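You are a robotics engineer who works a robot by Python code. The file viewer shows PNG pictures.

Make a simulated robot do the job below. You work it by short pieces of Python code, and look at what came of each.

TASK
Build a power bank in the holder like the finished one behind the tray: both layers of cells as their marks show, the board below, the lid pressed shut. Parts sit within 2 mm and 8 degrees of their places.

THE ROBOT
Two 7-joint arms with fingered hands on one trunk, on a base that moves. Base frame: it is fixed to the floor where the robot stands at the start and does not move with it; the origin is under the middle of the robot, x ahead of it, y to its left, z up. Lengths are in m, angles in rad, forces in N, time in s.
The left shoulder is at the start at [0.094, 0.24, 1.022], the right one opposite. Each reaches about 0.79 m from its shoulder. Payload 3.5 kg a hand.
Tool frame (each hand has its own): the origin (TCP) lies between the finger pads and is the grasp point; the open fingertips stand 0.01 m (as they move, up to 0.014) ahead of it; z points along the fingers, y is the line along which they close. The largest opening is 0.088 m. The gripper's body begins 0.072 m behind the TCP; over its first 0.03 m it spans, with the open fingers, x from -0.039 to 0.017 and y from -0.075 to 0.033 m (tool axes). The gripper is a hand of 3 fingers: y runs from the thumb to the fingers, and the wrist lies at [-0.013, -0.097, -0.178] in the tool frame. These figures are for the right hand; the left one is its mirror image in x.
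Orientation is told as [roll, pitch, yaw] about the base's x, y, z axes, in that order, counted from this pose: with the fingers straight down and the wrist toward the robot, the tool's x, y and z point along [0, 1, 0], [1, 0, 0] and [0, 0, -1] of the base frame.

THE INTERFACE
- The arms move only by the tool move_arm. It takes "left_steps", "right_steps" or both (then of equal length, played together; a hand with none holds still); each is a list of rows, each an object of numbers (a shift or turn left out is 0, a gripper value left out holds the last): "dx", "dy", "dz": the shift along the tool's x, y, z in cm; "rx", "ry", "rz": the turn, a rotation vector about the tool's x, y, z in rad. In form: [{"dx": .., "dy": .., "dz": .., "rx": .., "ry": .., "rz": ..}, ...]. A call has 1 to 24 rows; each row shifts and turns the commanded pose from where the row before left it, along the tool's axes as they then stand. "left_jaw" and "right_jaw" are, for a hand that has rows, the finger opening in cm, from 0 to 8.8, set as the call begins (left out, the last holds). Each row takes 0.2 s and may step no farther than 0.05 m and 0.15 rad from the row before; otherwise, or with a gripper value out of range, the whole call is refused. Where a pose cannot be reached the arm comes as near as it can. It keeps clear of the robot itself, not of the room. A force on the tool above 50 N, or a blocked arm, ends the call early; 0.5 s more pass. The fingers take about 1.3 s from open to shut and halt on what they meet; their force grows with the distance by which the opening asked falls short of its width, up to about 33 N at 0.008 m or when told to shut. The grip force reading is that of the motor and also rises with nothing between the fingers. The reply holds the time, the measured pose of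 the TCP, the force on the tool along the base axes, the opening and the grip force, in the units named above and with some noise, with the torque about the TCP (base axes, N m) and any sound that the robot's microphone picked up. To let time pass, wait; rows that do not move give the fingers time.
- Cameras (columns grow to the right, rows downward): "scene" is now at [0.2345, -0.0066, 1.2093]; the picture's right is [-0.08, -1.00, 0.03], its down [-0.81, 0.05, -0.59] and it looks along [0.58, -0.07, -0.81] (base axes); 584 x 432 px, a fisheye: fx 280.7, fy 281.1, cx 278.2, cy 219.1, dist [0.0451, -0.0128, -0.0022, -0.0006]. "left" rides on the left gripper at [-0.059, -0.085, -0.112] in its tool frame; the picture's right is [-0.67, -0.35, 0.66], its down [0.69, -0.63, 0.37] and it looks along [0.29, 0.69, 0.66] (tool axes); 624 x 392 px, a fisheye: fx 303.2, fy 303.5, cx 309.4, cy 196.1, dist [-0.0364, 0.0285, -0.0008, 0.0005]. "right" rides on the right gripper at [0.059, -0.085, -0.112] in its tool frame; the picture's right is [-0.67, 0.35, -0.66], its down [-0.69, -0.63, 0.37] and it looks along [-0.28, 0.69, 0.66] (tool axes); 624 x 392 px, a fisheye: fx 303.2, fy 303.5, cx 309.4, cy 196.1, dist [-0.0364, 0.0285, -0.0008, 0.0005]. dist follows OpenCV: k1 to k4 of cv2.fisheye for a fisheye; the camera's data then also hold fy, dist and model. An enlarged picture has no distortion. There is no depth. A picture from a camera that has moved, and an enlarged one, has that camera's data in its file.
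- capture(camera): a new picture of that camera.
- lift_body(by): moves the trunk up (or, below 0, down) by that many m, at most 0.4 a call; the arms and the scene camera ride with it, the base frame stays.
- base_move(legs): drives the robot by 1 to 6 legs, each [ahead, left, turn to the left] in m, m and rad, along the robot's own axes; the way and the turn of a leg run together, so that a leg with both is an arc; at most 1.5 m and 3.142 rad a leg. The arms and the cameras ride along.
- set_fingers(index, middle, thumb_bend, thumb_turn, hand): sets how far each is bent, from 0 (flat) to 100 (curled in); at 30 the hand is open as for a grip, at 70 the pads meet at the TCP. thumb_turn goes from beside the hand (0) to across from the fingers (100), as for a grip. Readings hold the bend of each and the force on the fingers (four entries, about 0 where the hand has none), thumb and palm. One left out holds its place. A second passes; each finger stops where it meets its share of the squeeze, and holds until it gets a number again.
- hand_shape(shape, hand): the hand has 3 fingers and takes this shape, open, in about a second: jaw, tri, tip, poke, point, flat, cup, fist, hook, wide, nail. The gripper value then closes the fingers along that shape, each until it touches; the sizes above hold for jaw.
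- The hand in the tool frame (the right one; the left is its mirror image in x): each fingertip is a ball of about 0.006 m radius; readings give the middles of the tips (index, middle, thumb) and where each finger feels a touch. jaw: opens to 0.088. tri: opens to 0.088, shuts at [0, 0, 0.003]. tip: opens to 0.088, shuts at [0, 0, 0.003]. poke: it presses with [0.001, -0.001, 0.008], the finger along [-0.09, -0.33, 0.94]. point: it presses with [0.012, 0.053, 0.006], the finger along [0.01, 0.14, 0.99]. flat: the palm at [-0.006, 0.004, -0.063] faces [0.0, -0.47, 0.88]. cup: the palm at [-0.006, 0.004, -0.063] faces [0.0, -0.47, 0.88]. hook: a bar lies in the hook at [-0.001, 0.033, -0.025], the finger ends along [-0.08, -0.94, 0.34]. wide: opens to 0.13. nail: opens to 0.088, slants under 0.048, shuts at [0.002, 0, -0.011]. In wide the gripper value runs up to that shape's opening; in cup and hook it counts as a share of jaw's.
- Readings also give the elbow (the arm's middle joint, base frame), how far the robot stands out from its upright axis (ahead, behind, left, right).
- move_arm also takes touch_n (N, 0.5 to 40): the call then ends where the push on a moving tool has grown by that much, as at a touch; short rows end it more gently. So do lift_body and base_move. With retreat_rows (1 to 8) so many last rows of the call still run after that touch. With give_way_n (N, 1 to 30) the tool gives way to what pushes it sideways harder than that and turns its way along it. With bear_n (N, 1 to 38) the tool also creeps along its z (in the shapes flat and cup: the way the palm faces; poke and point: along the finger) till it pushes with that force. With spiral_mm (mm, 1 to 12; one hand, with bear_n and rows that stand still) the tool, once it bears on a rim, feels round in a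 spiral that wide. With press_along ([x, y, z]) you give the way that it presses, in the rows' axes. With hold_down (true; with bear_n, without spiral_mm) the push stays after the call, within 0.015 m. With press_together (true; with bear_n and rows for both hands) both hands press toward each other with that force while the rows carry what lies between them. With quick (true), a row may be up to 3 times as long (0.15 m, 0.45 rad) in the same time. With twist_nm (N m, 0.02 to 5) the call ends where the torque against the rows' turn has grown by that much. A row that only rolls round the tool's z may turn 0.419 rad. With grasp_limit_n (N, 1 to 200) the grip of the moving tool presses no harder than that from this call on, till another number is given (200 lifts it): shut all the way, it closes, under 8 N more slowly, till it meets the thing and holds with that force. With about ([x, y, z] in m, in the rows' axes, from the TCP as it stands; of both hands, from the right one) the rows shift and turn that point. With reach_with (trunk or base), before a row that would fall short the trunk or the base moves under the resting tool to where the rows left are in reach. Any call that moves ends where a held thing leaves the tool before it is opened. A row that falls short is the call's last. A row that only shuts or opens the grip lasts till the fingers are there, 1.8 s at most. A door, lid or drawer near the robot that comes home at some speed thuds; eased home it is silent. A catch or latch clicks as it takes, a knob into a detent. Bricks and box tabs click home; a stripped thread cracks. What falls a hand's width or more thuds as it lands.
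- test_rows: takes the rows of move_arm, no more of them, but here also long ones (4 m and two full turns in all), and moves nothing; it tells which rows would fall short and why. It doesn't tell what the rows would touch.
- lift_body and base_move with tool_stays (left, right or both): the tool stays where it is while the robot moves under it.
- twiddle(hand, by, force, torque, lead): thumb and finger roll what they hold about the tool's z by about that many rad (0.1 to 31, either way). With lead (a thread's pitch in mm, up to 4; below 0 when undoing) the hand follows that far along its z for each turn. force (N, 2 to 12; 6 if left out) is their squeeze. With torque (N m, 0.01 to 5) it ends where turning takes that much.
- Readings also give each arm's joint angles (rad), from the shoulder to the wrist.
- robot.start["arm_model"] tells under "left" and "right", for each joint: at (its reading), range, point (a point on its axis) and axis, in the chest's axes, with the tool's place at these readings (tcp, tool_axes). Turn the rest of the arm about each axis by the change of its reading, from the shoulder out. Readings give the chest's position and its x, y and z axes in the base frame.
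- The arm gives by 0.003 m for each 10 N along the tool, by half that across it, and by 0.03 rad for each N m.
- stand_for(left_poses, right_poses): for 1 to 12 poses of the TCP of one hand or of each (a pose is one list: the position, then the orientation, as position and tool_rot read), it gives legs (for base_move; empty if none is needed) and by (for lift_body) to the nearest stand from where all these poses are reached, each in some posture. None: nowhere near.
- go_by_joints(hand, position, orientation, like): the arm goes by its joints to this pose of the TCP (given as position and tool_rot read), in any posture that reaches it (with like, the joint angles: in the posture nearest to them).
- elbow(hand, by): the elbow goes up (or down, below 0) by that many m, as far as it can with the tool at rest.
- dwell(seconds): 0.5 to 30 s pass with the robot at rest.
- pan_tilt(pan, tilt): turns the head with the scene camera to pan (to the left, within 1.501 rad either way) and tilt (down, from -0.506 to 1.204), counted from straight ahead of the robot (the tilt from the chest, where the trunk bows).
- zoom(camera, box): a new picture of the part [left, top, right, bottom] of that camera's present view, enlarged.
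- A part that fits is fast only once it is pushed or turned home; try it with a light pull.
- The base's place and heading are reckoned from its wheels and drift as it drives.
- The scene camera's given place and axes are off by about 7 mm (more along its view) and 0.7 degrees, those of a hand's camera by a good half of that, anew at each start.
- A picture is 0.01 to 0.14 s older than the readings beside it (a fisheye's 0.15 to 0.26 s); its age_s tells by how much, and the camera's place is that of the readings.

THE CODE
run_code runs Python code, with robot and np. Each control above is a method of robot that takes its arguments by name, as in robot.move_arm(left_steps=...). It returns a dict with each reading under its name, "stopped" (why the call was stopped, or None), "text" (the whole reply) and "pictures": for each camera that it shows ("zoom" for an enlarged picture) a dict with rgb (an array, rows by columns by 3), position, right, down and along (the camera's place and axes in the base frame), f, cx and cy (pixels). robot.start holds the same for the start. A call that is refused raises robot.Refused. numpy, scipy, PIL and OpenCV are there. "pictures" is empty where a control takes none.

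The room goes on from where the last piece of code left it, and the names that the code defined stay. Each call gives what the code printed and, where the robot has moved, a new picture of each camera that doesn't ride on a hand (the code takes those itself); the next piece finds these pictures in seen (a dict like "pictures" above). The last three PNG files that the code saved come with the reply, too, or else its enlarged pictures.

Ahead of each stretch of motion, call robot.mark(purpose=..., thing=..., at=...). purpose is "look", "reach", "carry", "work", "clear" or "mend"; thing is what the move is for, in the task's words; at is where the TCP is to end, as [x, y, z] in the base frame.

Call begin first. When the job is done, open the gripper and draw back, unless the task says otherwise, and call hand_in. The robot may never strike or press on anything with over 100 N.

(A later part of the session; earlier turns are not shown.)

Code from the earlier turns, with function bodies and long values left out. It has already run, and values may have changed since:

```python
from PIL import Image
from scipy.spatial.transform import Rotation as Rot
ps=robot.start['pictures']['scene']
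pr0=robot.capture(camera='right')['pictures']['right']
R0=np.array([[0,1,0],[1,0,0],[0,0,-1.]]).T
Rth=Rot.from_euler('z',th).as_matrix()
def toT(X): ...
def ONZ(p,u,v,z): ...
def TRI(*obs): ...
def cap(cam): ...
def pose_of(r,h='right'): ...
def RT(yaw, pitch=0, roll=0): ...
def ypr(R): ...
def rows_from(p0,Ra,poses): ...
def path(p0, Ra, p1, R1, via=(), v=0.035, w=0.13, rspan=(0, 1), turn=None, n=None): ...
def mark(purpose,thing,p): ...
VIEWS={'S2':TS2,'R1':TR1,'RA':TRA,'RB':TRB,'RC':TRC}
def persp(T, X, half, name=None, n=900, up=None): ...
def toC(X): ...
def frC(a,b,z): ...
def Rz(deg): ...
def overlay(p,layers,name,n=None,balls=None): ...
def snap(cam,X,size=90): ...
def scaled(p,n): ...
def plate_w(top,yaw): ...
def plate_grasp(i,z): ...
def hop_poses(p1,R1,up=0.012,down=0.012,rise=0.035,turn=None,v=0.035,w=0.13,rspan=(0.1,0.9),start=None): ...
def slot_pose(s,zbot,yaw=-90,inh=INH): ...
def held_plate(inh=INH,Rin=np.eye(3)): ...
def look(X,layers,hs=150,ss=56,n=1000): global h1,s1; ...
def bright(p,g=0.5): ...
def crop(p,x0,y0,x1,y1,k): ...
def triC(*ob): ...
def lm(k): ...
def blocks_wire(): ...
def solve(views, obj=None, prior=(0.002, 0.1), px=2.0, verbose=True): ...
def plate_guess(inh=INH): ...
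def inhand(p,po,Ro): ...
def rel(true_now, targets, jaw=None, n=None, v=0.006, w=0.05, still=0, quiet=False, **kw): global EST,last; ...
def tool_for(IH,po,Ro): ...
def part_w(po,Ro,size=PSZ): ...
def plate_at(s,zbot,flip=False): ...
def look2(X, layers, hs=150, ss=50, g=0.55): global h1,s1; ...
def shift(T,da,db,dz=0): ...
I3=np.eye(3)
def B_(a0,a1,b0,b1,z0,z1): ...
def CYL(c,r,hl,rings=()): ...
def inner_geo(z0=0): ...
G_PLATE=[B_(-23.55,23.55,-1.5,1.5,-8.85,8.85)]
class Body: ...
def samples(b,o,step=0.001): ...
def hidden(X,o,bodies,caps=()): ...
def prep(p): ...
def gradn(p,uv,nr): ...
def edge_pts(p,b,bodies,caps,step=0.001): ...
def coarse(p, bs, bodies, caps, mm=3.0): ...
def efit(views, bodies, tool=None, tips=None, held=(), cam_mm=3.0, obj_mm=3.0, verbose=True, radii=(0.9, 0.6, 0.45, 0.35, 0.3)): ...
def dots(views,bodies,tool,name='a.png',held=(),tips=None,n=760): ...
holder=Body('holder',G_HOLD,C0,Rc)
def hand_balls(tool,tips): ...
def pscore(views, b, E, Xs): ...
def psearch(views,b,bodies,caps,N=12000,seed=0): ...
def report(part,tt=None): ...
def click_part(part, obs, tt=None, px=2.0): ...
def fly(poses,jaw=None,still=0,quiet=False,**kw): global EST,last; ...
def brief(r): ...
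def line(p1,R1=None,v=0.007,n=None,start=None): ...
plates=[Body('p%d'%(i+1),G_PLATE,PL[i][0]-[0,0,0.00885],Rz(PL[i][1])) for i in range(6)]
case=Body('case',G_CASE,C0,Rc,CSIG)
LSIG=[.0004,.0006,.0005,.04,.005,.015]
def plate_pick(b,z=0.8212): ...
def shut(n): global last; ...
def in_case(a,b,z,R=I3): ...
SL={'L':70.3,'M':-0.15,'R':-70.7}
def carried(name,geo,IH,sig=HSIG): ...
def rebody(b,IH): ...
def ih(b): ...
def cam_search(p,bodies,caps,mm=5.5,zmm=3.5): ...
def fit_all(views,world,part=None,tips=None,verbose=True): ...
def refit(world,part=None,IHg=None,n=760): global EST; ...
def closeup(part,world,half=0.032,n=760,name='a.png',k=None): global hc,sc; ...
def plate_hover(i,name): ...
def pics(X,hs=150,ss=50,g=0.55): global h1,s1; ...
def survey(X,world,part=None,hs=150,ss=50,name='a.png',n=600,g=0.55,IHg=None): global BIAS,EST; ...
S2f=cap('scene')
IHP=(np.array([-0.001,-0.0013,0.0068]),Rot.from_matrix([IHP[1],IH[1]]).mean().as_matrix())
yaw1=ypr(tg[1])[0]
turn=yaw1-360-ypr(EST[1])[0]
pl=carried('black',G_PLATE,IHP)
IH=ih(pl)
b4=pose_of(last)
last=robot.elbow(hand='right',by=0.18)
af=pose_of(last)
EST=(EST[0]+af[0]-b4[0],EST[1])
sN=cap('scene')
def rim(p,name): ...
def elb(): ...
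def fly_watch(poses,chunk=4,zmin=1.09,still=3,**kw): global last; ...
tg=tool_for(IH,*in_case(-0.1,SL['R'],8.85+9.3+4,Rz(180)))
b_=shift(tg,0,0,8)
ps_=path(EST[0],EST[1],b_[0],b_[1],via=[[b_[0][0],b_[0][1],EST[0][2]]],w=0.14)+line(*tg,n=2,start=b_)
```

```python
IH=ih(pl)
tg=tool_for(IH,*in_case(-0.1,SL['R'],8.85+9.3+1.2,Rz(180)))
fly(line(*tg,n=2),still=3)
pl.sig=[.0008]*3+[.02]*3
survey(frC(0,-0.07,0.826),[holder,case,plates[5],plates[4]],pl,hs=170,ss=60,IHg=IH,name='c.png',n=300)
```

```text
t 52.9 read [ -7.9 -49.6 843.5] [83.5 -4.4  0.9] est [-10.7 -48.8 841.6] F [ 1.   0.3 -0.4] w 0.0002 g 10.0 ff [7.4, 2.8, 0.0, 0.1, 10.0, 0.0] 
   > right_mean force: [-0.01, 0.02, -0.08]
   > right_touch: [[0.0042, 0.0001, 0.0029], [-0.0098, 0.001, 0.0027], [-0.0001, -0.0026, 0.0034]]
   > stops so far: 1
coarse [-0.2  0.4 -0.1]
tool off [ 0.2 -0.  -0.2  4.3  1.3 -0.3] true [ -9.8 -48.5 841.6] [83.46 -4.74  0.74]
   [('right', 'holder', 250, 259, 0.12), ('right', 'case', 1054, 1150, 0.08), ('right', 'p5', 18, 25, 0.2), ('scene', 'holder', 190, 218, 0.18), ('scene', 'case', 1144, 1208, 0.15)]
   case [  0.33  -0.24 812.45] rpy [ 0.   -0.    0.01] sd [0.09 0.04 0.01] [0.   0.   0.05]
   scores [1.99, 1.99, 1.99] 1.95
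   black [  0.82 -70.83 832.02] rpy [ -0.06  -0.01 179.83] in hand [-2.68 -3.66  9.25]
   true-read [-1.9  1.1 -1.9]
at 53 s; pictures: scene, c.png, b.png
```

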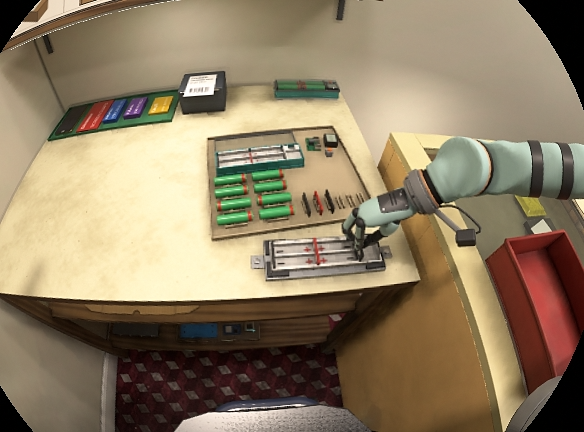

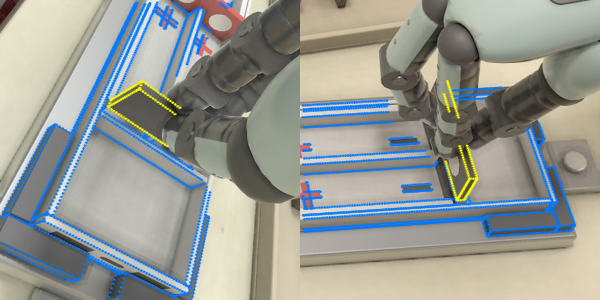

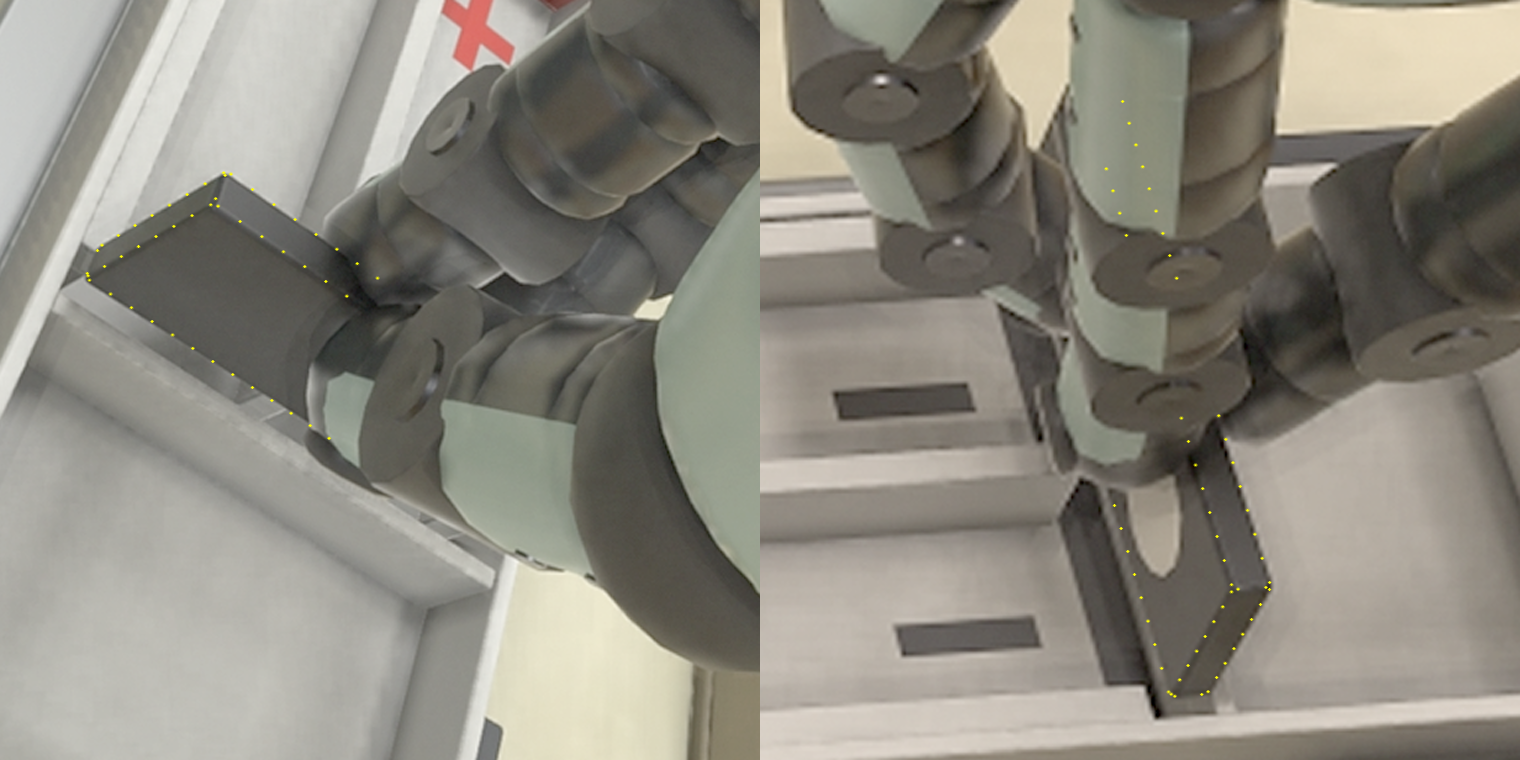

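```python
IH=ih(pl)
def plate_insert(b,s,flip,zrel,name,zb=0,rim=9.3):
    global last
    Rf=Rz(180) if flip else I3
    t1=tool_for(IH,*in_case(-0.1,SL[s],zb+8.85+rim+0.8,Rf));t2=tool_for(IH,*in_case(-0.1,SL[s],zb+8.85+zrel,Rf))
    fly(line(*t1,n=2)+line(*t2,v=0.003,start=t1),touch_n=2.5)
    if last['stopped']: return False
    mark('clear',name,shift(EST,0,0,15)[0])
    last=robot.move_arm(right_steps=[dict(dx=0.)],right_jaw=0.9);brief(last)
    b.p,b.R=in_case(-0.1,SL[s],zb+8.85,Rf);b.sig=LSIG;return True
if plate_insert(plates[3],'R',True,1.5,'black contact plate'):
    survey(frC(0,-0.07,0.822),[holder,case,plates[5],plates[4],plates[3]],hs=170,ss=60,n=600)
    plates[3].sig=None
```

```text
t 54.5 read [-10.8 -48.4 842. ] [83.8 -4.4  0.9] est [-12.7 -47.3 840.1] F [0.8 0.1 1.3] w 0.0002 g 10.3 ff [7.6, 2.8, 0.0, 0.0, 10.5, 0.0] STOP stopped in row 5 (right hand): the force on the tool changed by as much as was asked; the 
   > right_touch: [[0.0042, -0.0003, 0.003], [-0.01, 0.0023, 0.0029], [0.0, -0.0032, 0.0029]]
   > stops so far: 1
at 54 s; pictures: scene
```

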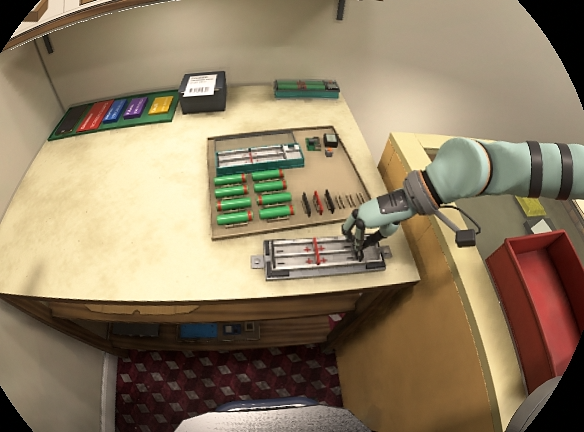

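```python
survey(frC(0,-0.07,0.826),[holder,case,plates[5],plates[4]],pl,hs=170,ss=60,IHg=IH,name='c.png',n=300)
```

```text
coarse [ 2.  -1.3 -0.7]
tool off [-0.  -0.1  0.2  0.5  1.3  1.9] true [-10.6 -48.8 839.7] [83.9  -4.71  0.81]
   [('right', 'holder', 252, 270, 0.1), ('right', 'case', 949, 1035, 0.08), ('scene', 'holder', 189, 221, 0.17), ('scene', 'case', 1086, 1174, 0.11)]
   case [  0.33  -0.28 812.45] rpy [ 0.   -0.    0.02] sd [0.08 0.04 0.01] [0.   0.   0.05]
   scores [1.92, 1.92, 1.92] 2.0
   black [ -0.26 -70.41 829.6 ] rpy [   1.18   -1.84 -178.95] in hand [-2.26 -3.14  9.82]
   true-read [ 0.2 -0.4 -2.3]
at 54 s; pictures: c.png, b.png
```

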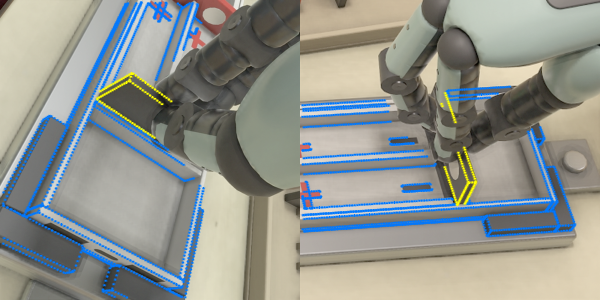

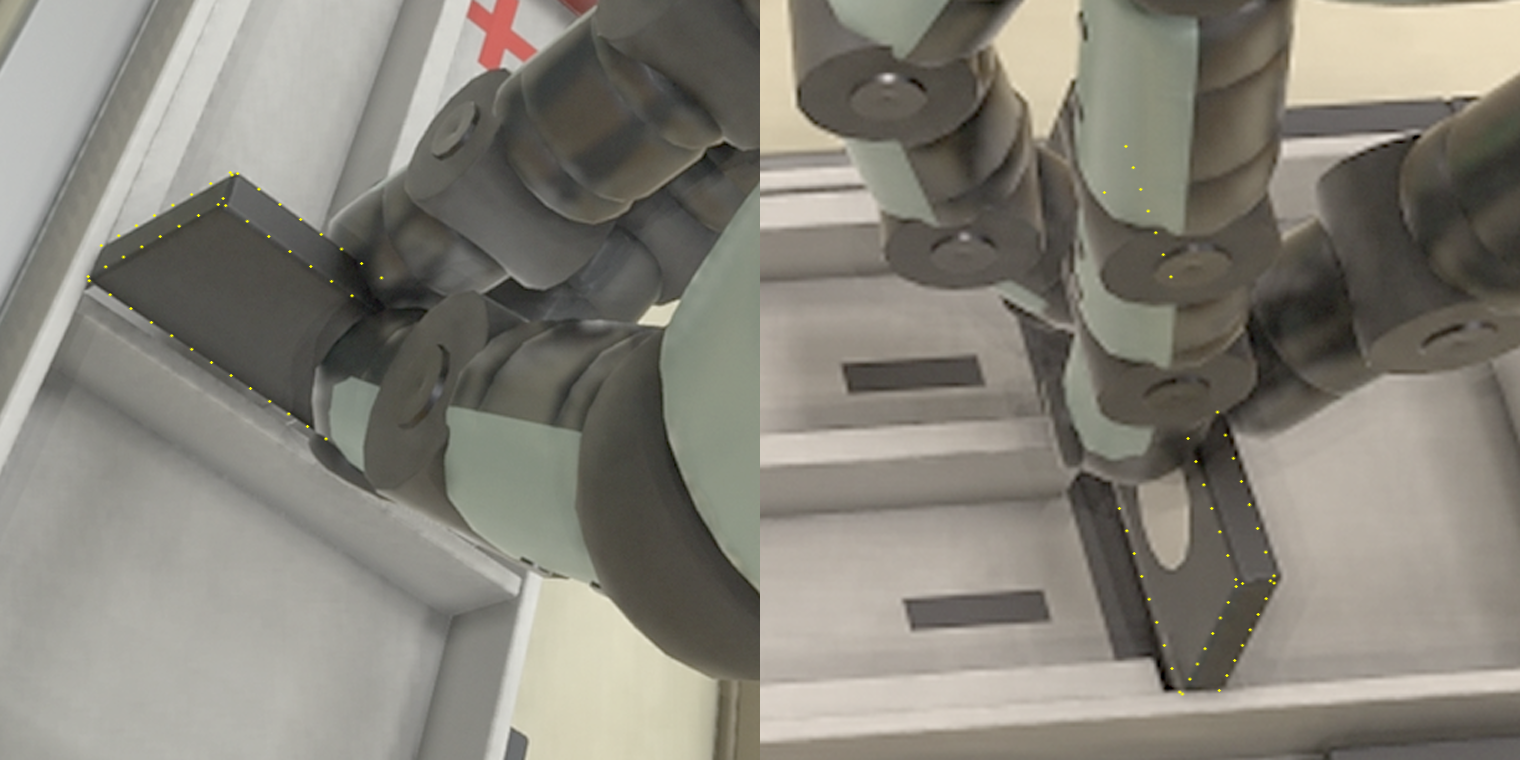

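```python
mark('mend','black contact plate',shift(EST,0.6,0,-7)[0])
t1=shift(EST,0.6,-0.1,0.4);t2=shift(EST,0.6,-0.1,-7.0)
fly(line(*t1,n=1)+line(*t2,v=0.003,start=t1),touch_n=2.5)
if not last['stopped']:
    mark('clear','black contact plate',shift(EST,0,0,15)[0])
    last=robot.move_arm(right_steps=[dict(dx=0.)],right_jaw=0.9);brief(last)
    b=plates[3];b.p,b.R=in_case(-0.1,SL['R'],8.85,Rz(180));b.sig=LSIG
    survey(frC(0,-0.07,0.822),[holder,case,plates[5],plates[4],plates[3]],hs=170,ss=60,n=600)
    plates[3].sig=None
```

```text
t 55.9 read [-10.1 -48.9 839.5] [83.8 -4.4  0.9] est [ -9.9 -49.4 837.2] F [ 0.2 -0.1  1.4] w 0.0002 g 10.2 ff [8.2, 2.6, 0.0, 0.0, 10.5, 0.0] STOP stopped in row 5 (right hand): the force on the tool changed by as much as was asked; the 
   > right_touch: [[0.005, -0.0007, 0.0036], [-0.01, 0.0013, 0.003], [-0.0004, -0.0044, 0.0025]]
   > stops so far: 1
at 56 s; pictures: scene
```

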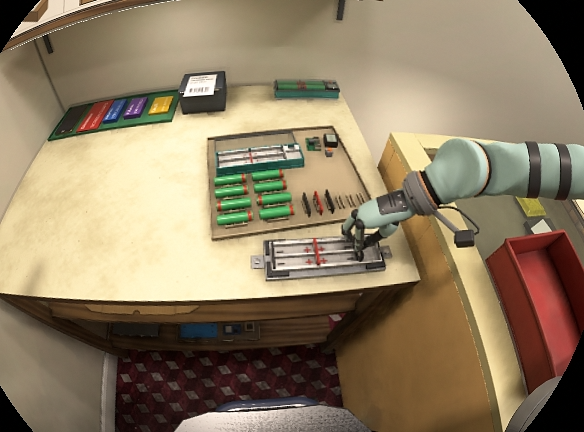

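```python
pl.sig=[.0012]*3+[.06]*3
survey(frC(0,-0.07,0.826),[holder,case,plates[5],plates[4]],pl,hs=170,ss=60,IHg=IH,name='c.png',n=300)
print(last['right_moment'],np.array(last['right_moment'])@Rth)
```

```text
coarse [1.1 0.5 0.5]
tool off [-0.6 -0.1 -0.   0.1  0.  -1.7] true [ -9.7 -48.6 837.8] [83.81 -4.71  0.81]
   [('right', 'holder', 229, 236, 0.08), ('right', 'case', 933, 1033, 0.08), ('scene', 'holder', 186, 225, 0.18), ('scene', 'case', 1117, 1189, 0.15)]
   case [ -0.13  -0.33 812.45] rpy [ 0.   -0.   -0.07] sd [0.08 0.04 0.01] [0.   0.   0.05]
   scores [1.79, 1.79, 1.79] 1.9
   black [ -0.01 -70.77 827.71] rpy [  -0.55   -7.44 -178.2 ] in hand [-1.75 -3.67  9.76]
   true-read [ 0.4  0.3 -1.7]
[-0.01, -0.01, 0.0] [-0.0139 -0.0026  0.    ]
at 56 s; pictures: c.png, b.png
```

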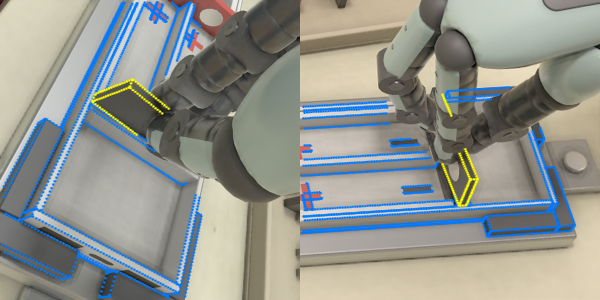

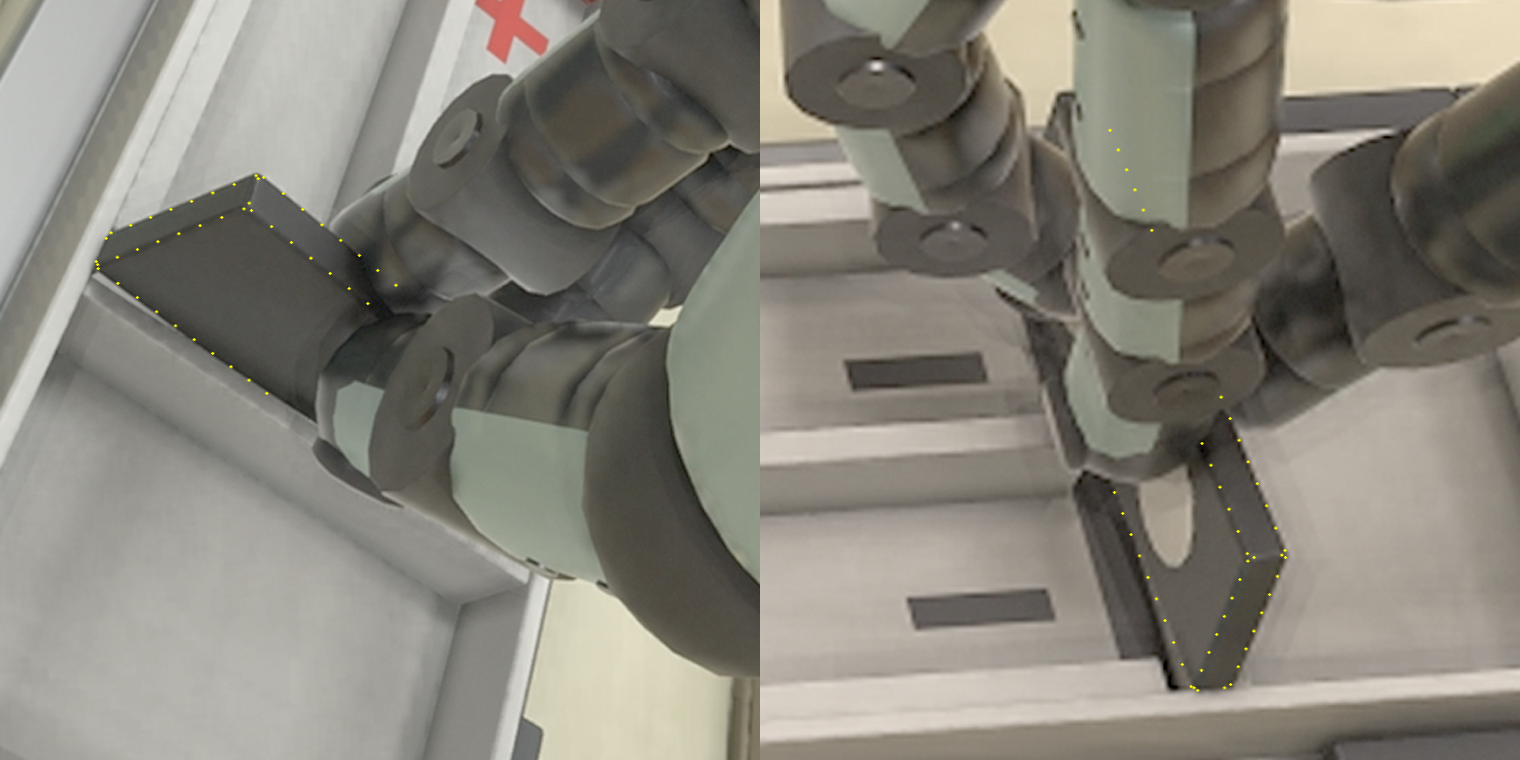

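```python
IH=ih(pl)
t1=shift(EST,1.2,0,0.5)
t2=tool_for(IH,*in_case(0.1,SL['R']+0.2,8.85+6.3,Rz(180)));t3=tool_for(IH,*in_case(0.1,SL['R']+0.2,8.85+2.0,Rz(180)))
fly(line(*t1,n=2)+line(*t2,n=4,start=t1)+line(*t3,v=0.003,start=t2),touch_n=3)
if not last['stopped']:
    mark('clear','black contact plate',shift(EST,0,0,15)[0])
    last=robot.move_arm(right_steps=[dict(dx=0.)],right_jaw=0.9);brief(last)
    b=plates[3];b.p,b.R=in_case(-0.1,SL['R'],8.85,Rz(180));b.sig=LSIG
    survey(frC(0,-0.07,0.822),[holder,case,plates[5],plates[4],plates[3]],hs=170,ss=60,n=600)
    plates[3].sig=None
else:
    survey(frC(0,-0.07,0.826),[holder,case,plates[5],plates[4]],pl,hs=170,ss=60,IHg=IH,name='c.png',n=300)
```

```text
t 58.2 read [-11.4 -48.7 833.4] [82.6 -5.2 -6.9] est [-11.  -48.6 833.1] F [0.9 0.2 0.8] w 0.0002 g 9.9 ff [8.0, 2.6, 0.0, 0.0, 10.5, 0.1] 
   > right_touch: [[0.0042, -0.0006, 0.0035], [-0.0102, 0.0009, 0.003], [0.0002, -0.0047, 0.0029]]
   > stops so far: 1
t 59.6 read [-11.4 -48.7 833.3] [82.6 -5.2 -6.9] est [-11.  -48.6 833.1] F [-0.6  0.7  0.7] w 0.0079 g 0.1 ff [0.0, 0.0, 0.1, 0.0, 0.0, 0.0] 
   > right_mean force: [-0.22, 0.06, 0.09]
   > stops so far: 1
coarse [-0.5 -0.1  0.9]
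tool off [ 0.4  0.2 -0.7  2.6 -4.3  0.2] true [-11.3 -48.4 832.5] [82.65 -5.45 -6.88]
   [('right', 'holder', 244, 252, 0.14), ('right', 'case', 778, 865, 0.06), ('right', 'p4', 55, 61, 0.07), ('scene', 'holder', 166, 175, 0.16), ('scene', 'case', 948, 1028, 0.11), ('scene', 'p4', 81, 93, 0.17)]
   case [ -0.09  -0.34 812.45] rpy [ 0.   -0.   -0.04] sd [0.09 0.04 0.01] [0.   0.   0.05]
   p4 [ -0.11 -71.26 820.83] rpy [   1.12    0.05 -179.48] sd [0.11 0.19 0.12] [1.11 0.26 0.29]
   true-read [ 0.1  0.3 -0.8]
at 60 s; pictures: scene, a.png
```

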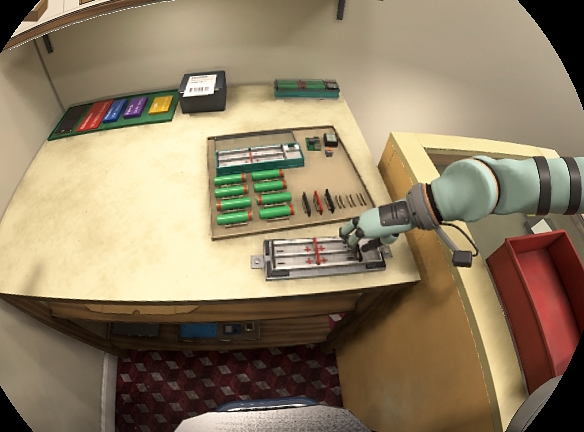

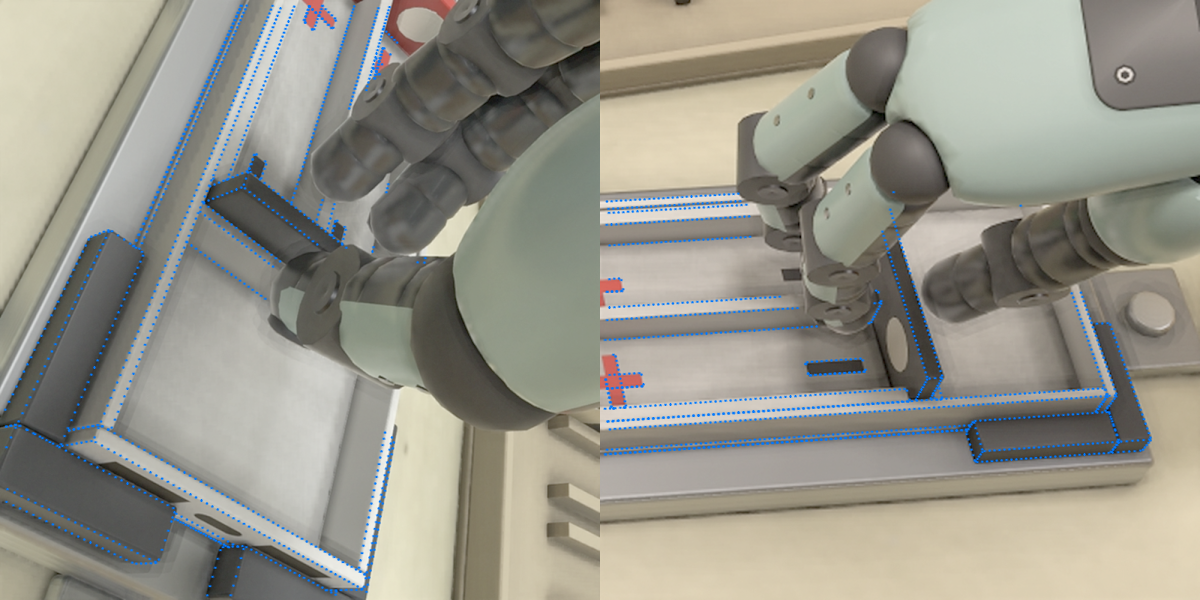

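```python
cS=persp(VIEWS['S2'],[0.125,0.12,0.812],0.095,'a.png',1100,up=[1,0,0])
cA=persp(VIEWS['RA'],[0.125,0.10,0.812],0.085,'b.png',1100,up=[1,0,0])
cC=persp(VIEWS['RC'],[0.125,0.10,0.812],0.085,'c.png',1100,up=[1,0,0])
cR=persp(VIEWS['R1'],[0.125,0.12,0.812],0.095,None,1100,up=[1,0,0])
cB=persp(VIEWS['RB'],[0.125,0.10,0.812],0.085,None,1100,up=[1,0,0])
```

```text
at 60 s; pictures: a.png, b.png, c.png
```

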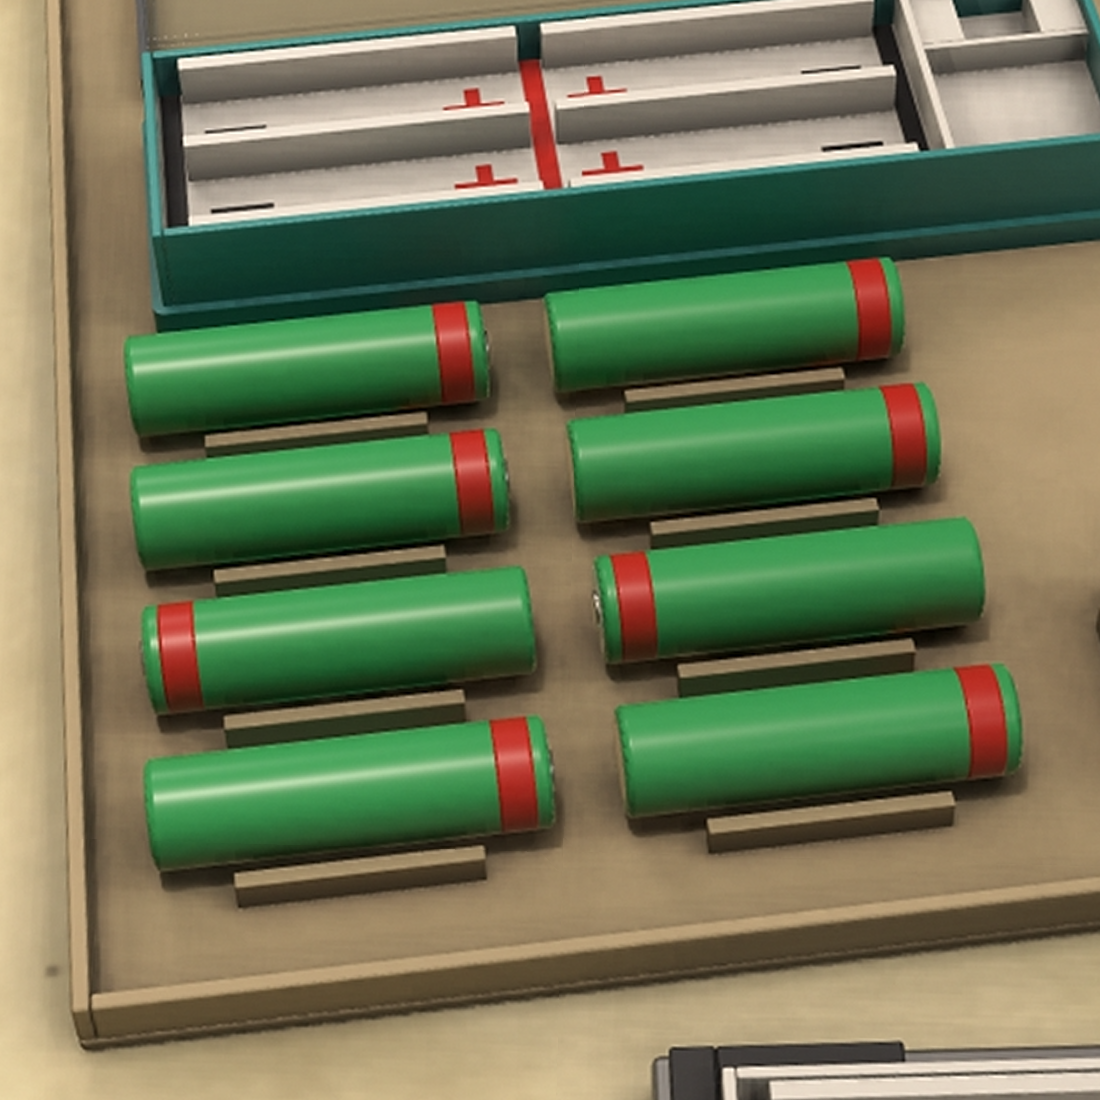

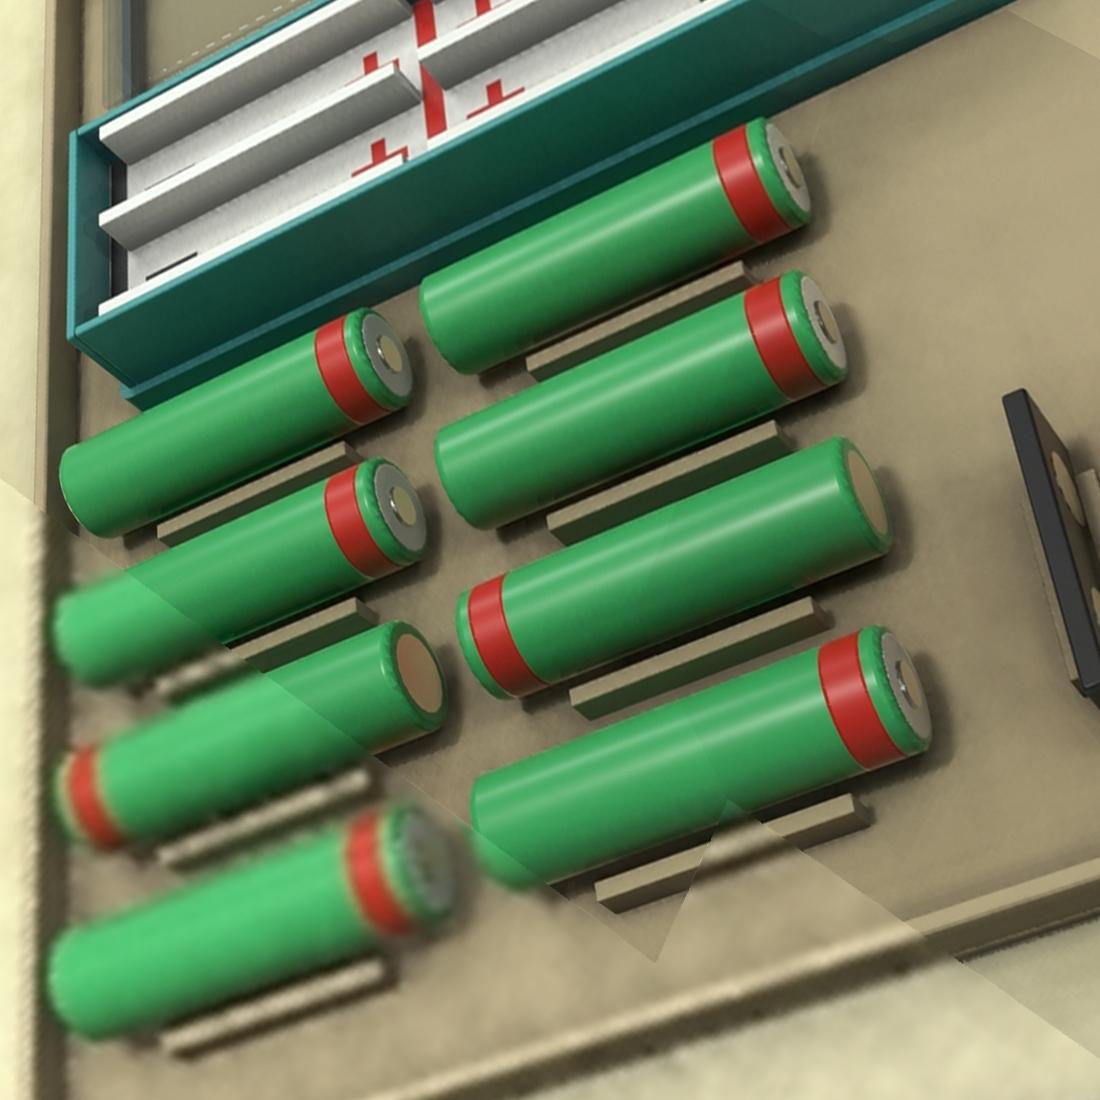

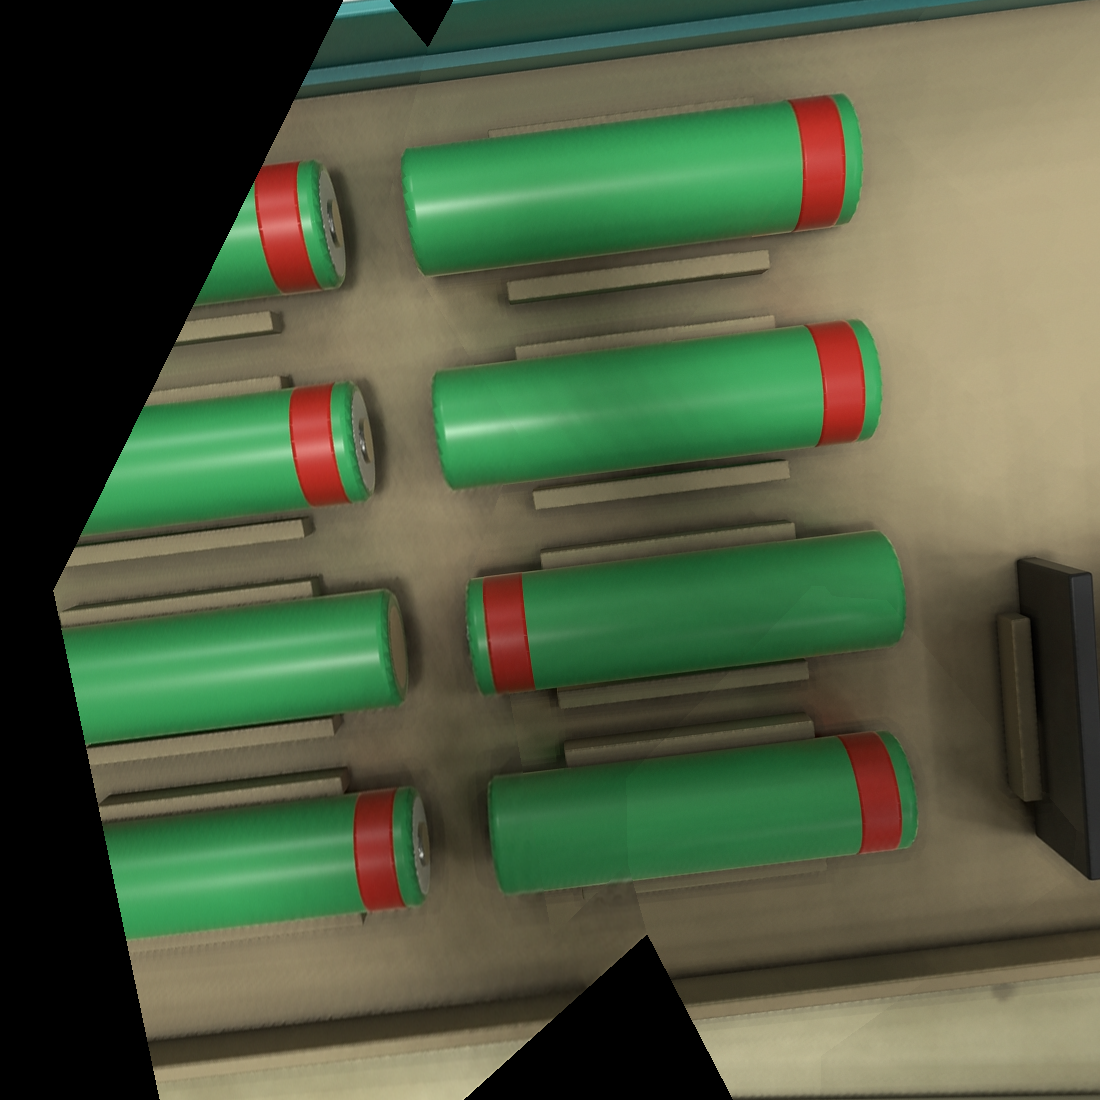

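```python
Rt_=Rz(6.6)
def tr(p,u,v,z): return (ONZ(p,u,v,z)@Rt_*1e3).round(2)
for uv in [(433,372),(806,325),(847,321),(872,320),(446,489),(817,446),(859,441),(882,438)]: print(tr(cC,*uv,0.8122))
print('rack',TRI((cS,651,522),(cA,547,512),(cC,533,492)),TRI((cS,877,499),(cA,776,422),(cC,788,461)))
for uv in [(533,492),(535,509),(788,461),(790,478),(541,552),(543,568),(517,347),(775,316)]: print(tr(cC,*uv,0.8083))
CR_,CHL=9.15,32.4
G_CELL=[CYL((0,0,0),CR_,CHL,(23.3,29.3))]
init={(1,'L'):((350,793),1),(2,'L'):((338,640),-1),(3,'L'):((320,499),1),(4,'L'):((306,368),1),(1,'R'):((818,740),1),(2,'R'):((790,590),-1),(3,'R'):((754,452),1),(4,'R'):((724,324),1)}
cells={}
for k,(uv,s) in init.items():
    cells[k]=Body('c%d%s'%k,G_CELL,ONZ(cS,*uv,0.8122),Rz(6.6+(180 if s>0 else 0)),[.001,.001,.0003,1e-4,1e-4,.015])
VV=[dict(cS),dict(cC),dict(cA),dict(cR),dict(cB)]
for k,b in cells.items():
    x,s=psearch(VV,b,list(cells.values()),[],N=4000);b.p=b.p+x[:3];b.R=Rot.from_rotvec(x[3:]).as_matrix()@b.R
    print(k,(b.p*1e3).round(2),(b.p@Rt_*1e3).round(2),round(np.degrees(np.arctan2(-b.R[0,1],b.R[1,1]))%180,2),round(float(s),2))
far=(np.array([0,0,3.]),R0)
dots([cS,cC],list(cells.values()),far,n=800)
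```

```text
[164.66  99.43 812.2 ]
[165.15  42.74 812.2 ]
[165.03  36.55 812.2 ]
[164.75  32.79 812.2 ]
[146.88  99.72 812.2 ]
[146.87  42.63 812.2 ]
[146.89  36.19 812.2 ]
[146.94  32.67 812.2 ]
rack (array([0.1339, 0.1024, 0.809 ]), [0.16, 0.35, 0.28]) (array([0.1386, 0.0626, 0.8084]), [0.21, 0.16, 0.13])
[144.64  86.6  808.3 ]
[141.95  86.6  808.3 ]
[144.87  46.37 808.3 ]
[142.18  46.29 808.3 ]
[135.07  86.46 808.3 ]
[132.5   86.44 808.3 ]
[167.18  86.44 808.3 ]
[167.3  46.4 808.3]
Traceback (most recent call last):
  File "code66", line 15, in <module>
    x,s=psearch(VV,b,list(cells.values()),[],N=4000);b.p=b.p+x[:3];b.R=Rot.from_rotvec(x[3:]).as_matrix()@b.R
        ~~~~~~~^^^^^^^^^^^^^^^^^^^^^^^^^^^^^^^^^^^^^
  File "code47", line 20, in psearch
    Xs=rg.normal(size=(N,6))*sg;Xs[0]=0;s=pscore(views,b,E,Xs)
                                          ~~~~~~^^^^^^^^^^^^^^
  File "code47", line 16, in pscore
    tot=tot+np.log1p(np.minimum(gradn(p,q,nr),8)/0.7).sum(0);cnt+=len(Xl)
                                ~~~~~^^^^^^^^
  File "code46", line 77, in gradn
    g=cv2.remap(p['gx'],mx,my,cv2.INTER_LINEAR)*nr[:,None,0:1]+cv2.remap(p['gy'],mx,my,cv2.INTER_LINEAR)*nr[:,None,1:2]
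                ~^^^^^^
KeyError: 'gx'
at 60 s; pictures: none, as the robot has not moved
```

```python
for p in VV: prep(p)
def fitcells():
    for k,b in cells.items():
        x,s=psearch(VV,b,list(cells.values()),[],N=3000);b.p=b.p+x[:3];b.R=Rot.from_rotvec(x[3:]).as_matrix()@b.R
        print(k,(b.p*1e3).round(2),(b.p@Rt_*1e3).round(2),round(np.degrees(np.arctan2(-b.R[0,1],b.R[1,1]))%180,2),round(float(s),2))
G_CELL[0]=CYL((0,0,0),9.1,32.3,(23.5,29.6));fitcells()
def shape_score(r,y0,y1,r0,r1):
    G=[CYL((0,(y0+y1)/2,0),r,(y1-y0)/2,(r0-(y0+y1)/2,r1-(y0+y1)/2))];t=0
    for k in[(1,'R'),(2,'R'),(3,'R'),(4,'R')]:
        b=cells[k].copy();b.geo=G;oth=[c_ for kk,c_ in cells.items() if kk!=k]+[b]
        t+=pscore(VV,b,[edge_pts(p,b,oth,[],0.0012) for p in VV],np.zeros((1,6)))[0]
    return t/4
par=[9.1,-32.3,32.3,23.5,29.6]
for j in range(5):
    g=par[j]+np.arange(-1.2,1.21,0.15)*(0.4 if j==0 else 1);s=[shape_score(*(par[:j]+[x]+par[j+1:])) for x in g];par[j]=float(g[np.argmax(s)])
print(par,max(s))
far=(np.array([0,0,3.]),R0)
dots([cS,cC],list(cells.values()),far,n=800)
```

```text
(1, 'L') [ 73.84 152.71 811.51] [ 90.9  143.21 811.51] 6.97 1.81
(2, 'L') [105.65 155.79 811.94] [122.85 142.61 811.94] 7.25 1.75
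(3, 'L') [137.55 160.44 812.02] [155.08 143.57 812.02] 7.32 1.94
(4, 'L') [169.7  164.43 811.94] [187.47 143.84 811.94] 7.19 1.99
(1, 'R') [ 82.95  76.65 811.81] [ 91.21  66.61 811.81] 7.08 2.29
(2, 'R') [115.21  79.76 811.72] [123.62  65.99 811.72] 6.97 2.26
(3, 'R') [147.14  84.5  811.75] [155.88  67.03 811.75] 7.26 2.32
(4, 'R') [179.17  88.34 811.9 ] [188.14  67.16 811.9 ] 6.97 2.3
[9.1, -31.849999999999998, 32.15, 23.5, 29.6] 2.3045895520832786
at 60 s; pictures: a.png
```

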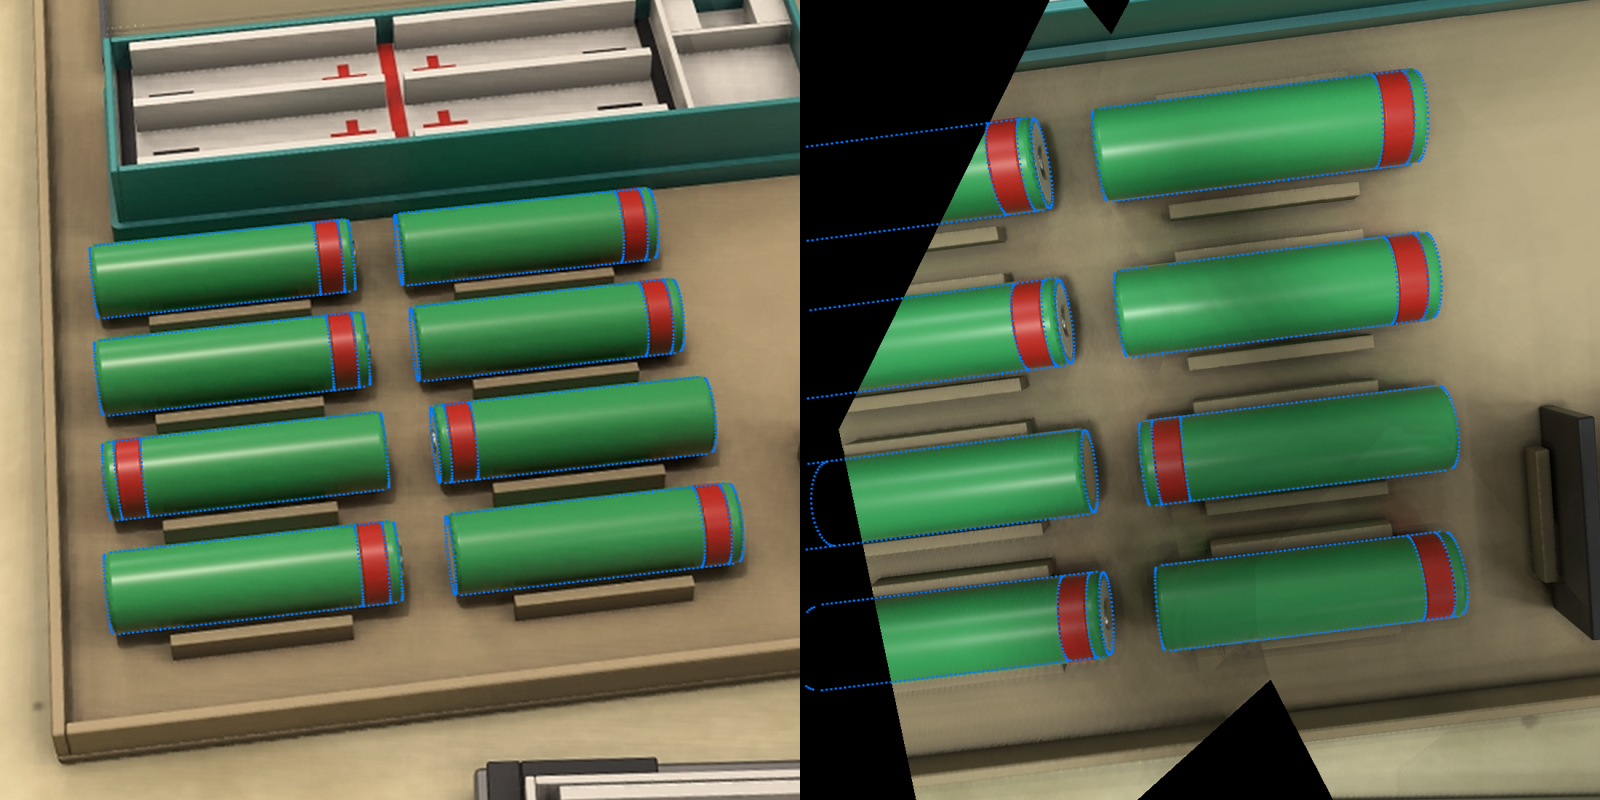

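```python
G_CELL[0]=CYL((0,-0.3,0),9.1,32.05,(23.35,29.45))
for b in cells.values(): b.p=b.p+b.R@[0,0.00045,0];b.p[2]=0.8119;b.sig=None
TY=7.0;Rtr=Rz(TY);G_RACK=[]
for k,b in cells.items():
    col=np.mean([(c_.p@Rtr)[1] for kk,c_ in cells.items() if kk[1]==k[1]])*1e3;a=(b.p@Rtr)[0]*1e3
    for s in(-1,1): G_RACK.append(B_(a+s*10.2,a+s*12.9,col-20.1,col+20.1,802.9,808.6))
racks=Body('racks',G_RACK,np.zeros(3),Rtr)
def cell_grasp(b,h,tilt=-4,yaw=None,yoff=-0.0008,xoff=-0.0015):
    y=np.degrees(np.arctan2(-b.R[0,1],b.R[1,1]));y=(y+90)%180-90
    R=RT(y+(yaw or 0),tilt);return b.p-R@np.array([xoff,yoff,0.0028+h]),R
tg=cell_grasp(cells[1,'R'],0.0038);hv=shift(tg,0,0,17)
mark('reach','cell',tg[0])
turn=ypr(hv[1])[0]-(ypr(EST[1])[0]-360);print(turn)
ps_=hop_poses(*hv,up=0.016,down=0.008,rise=0.02,turn=turn,w=0.143,rspan=(0.0,1.0),start=EST);print(len(ps_))
print(robot.test_rows(right_steps=rows_from(*EST,ps_[1::2]))['text'])
fly(ps_[:2],quiet=True)
fly_watch(ps_[2:],chunk=10,zmin=1.08,jaw=2.15)
print(last['right_fingertips'],last['right_joint angles'])
def tray_world(): return [b for b in cells.values() if b.name in IN_TRAY]+[racks]
IN_TRAY={b.name for b in cells.values()}
survey(cells[1,'R'].p+[0.01,0,0],tray_world()+plates[:3],hs=190,ss=70,n=760)
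```

```text
284.4228878275347
40
every row is in reach
right fingertips at the last pose, as now bent (base frame): [[0.683, 0.388, 0.834], [0.694, 0.377, 0.833], [0.67, 0.369, 0.832]]
   elbow [-0.084 -0.259  1.136]
   elbow [-0.054 -0.088  1.168]
   elbow [-0.076 -0.078  1.209]
t 70.8 read [ 83.   76.6 835.2] [ 6.9 -3.9 -0.7] est [ 83.2  77.7 835.5] F [-0.5 -0.2  0.5] w 0.0195 g 0.2 ff [0.1, 0.1, 0.0, 0.0, 0.0, 0.0] 
   > right_mean force: [0.09, -0.09, 0.02]
   > stops so far: 1
   elbow [-0.075 -0.16   1.201]
[[0.0051, 0.017, 0.0027], [-0.0096, 0.0175, 0.0039], [-0.0003, -0.0166, 0.0035]] [2.386, 0.75, -2.136, 2.065, -2.466, 1.056, -1.422]
coarse [-0.2 -0.4  0.2]
tool off [ 0.3  0.2 -0.4 -6.4  1.  -5.1] true [ 83.2  77.1 834.5] [ 6.81 -3.9  -0.36]
   [('right', 'c1L', 118, 122, 0.1), ('right', 'c2L', 48, 50, 0.16), ('right', 'c1R', 130, 140, 0.11), ('right', 'c2R', 209, 225, 0.12), ('right', 'c3R', 86, 89, 0.09), ('right', 'racks', 287, 425, 0.13), ('right', 'p1', 25, 27, 0.13), ('right', 'p2', 49, 57, 0.16), ('scene', 'c1L', 28, 123, 0.15), ('scene', 'c2L', 51, 65, 0.19), ('scene', 'c3L', 102, 108, 0.07), ('scene', 'c4L', 93, 101, 0.09), ('scene', 'c1R', 73, 141, 0.14), ('scene', 'c2R', 104, 153, 0.13), ('scene', 'c3R', 82, 96, 0.15), ('scene', 'c4R', 80, 96, 0.14), ('scene', 'racks', 234, 401, 0.14), ('scene', 'p1', 0, 53, None)]
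   true-read [ 0.1  0.5 -0.7]
at 71 s; pictures: scene, a.png
```

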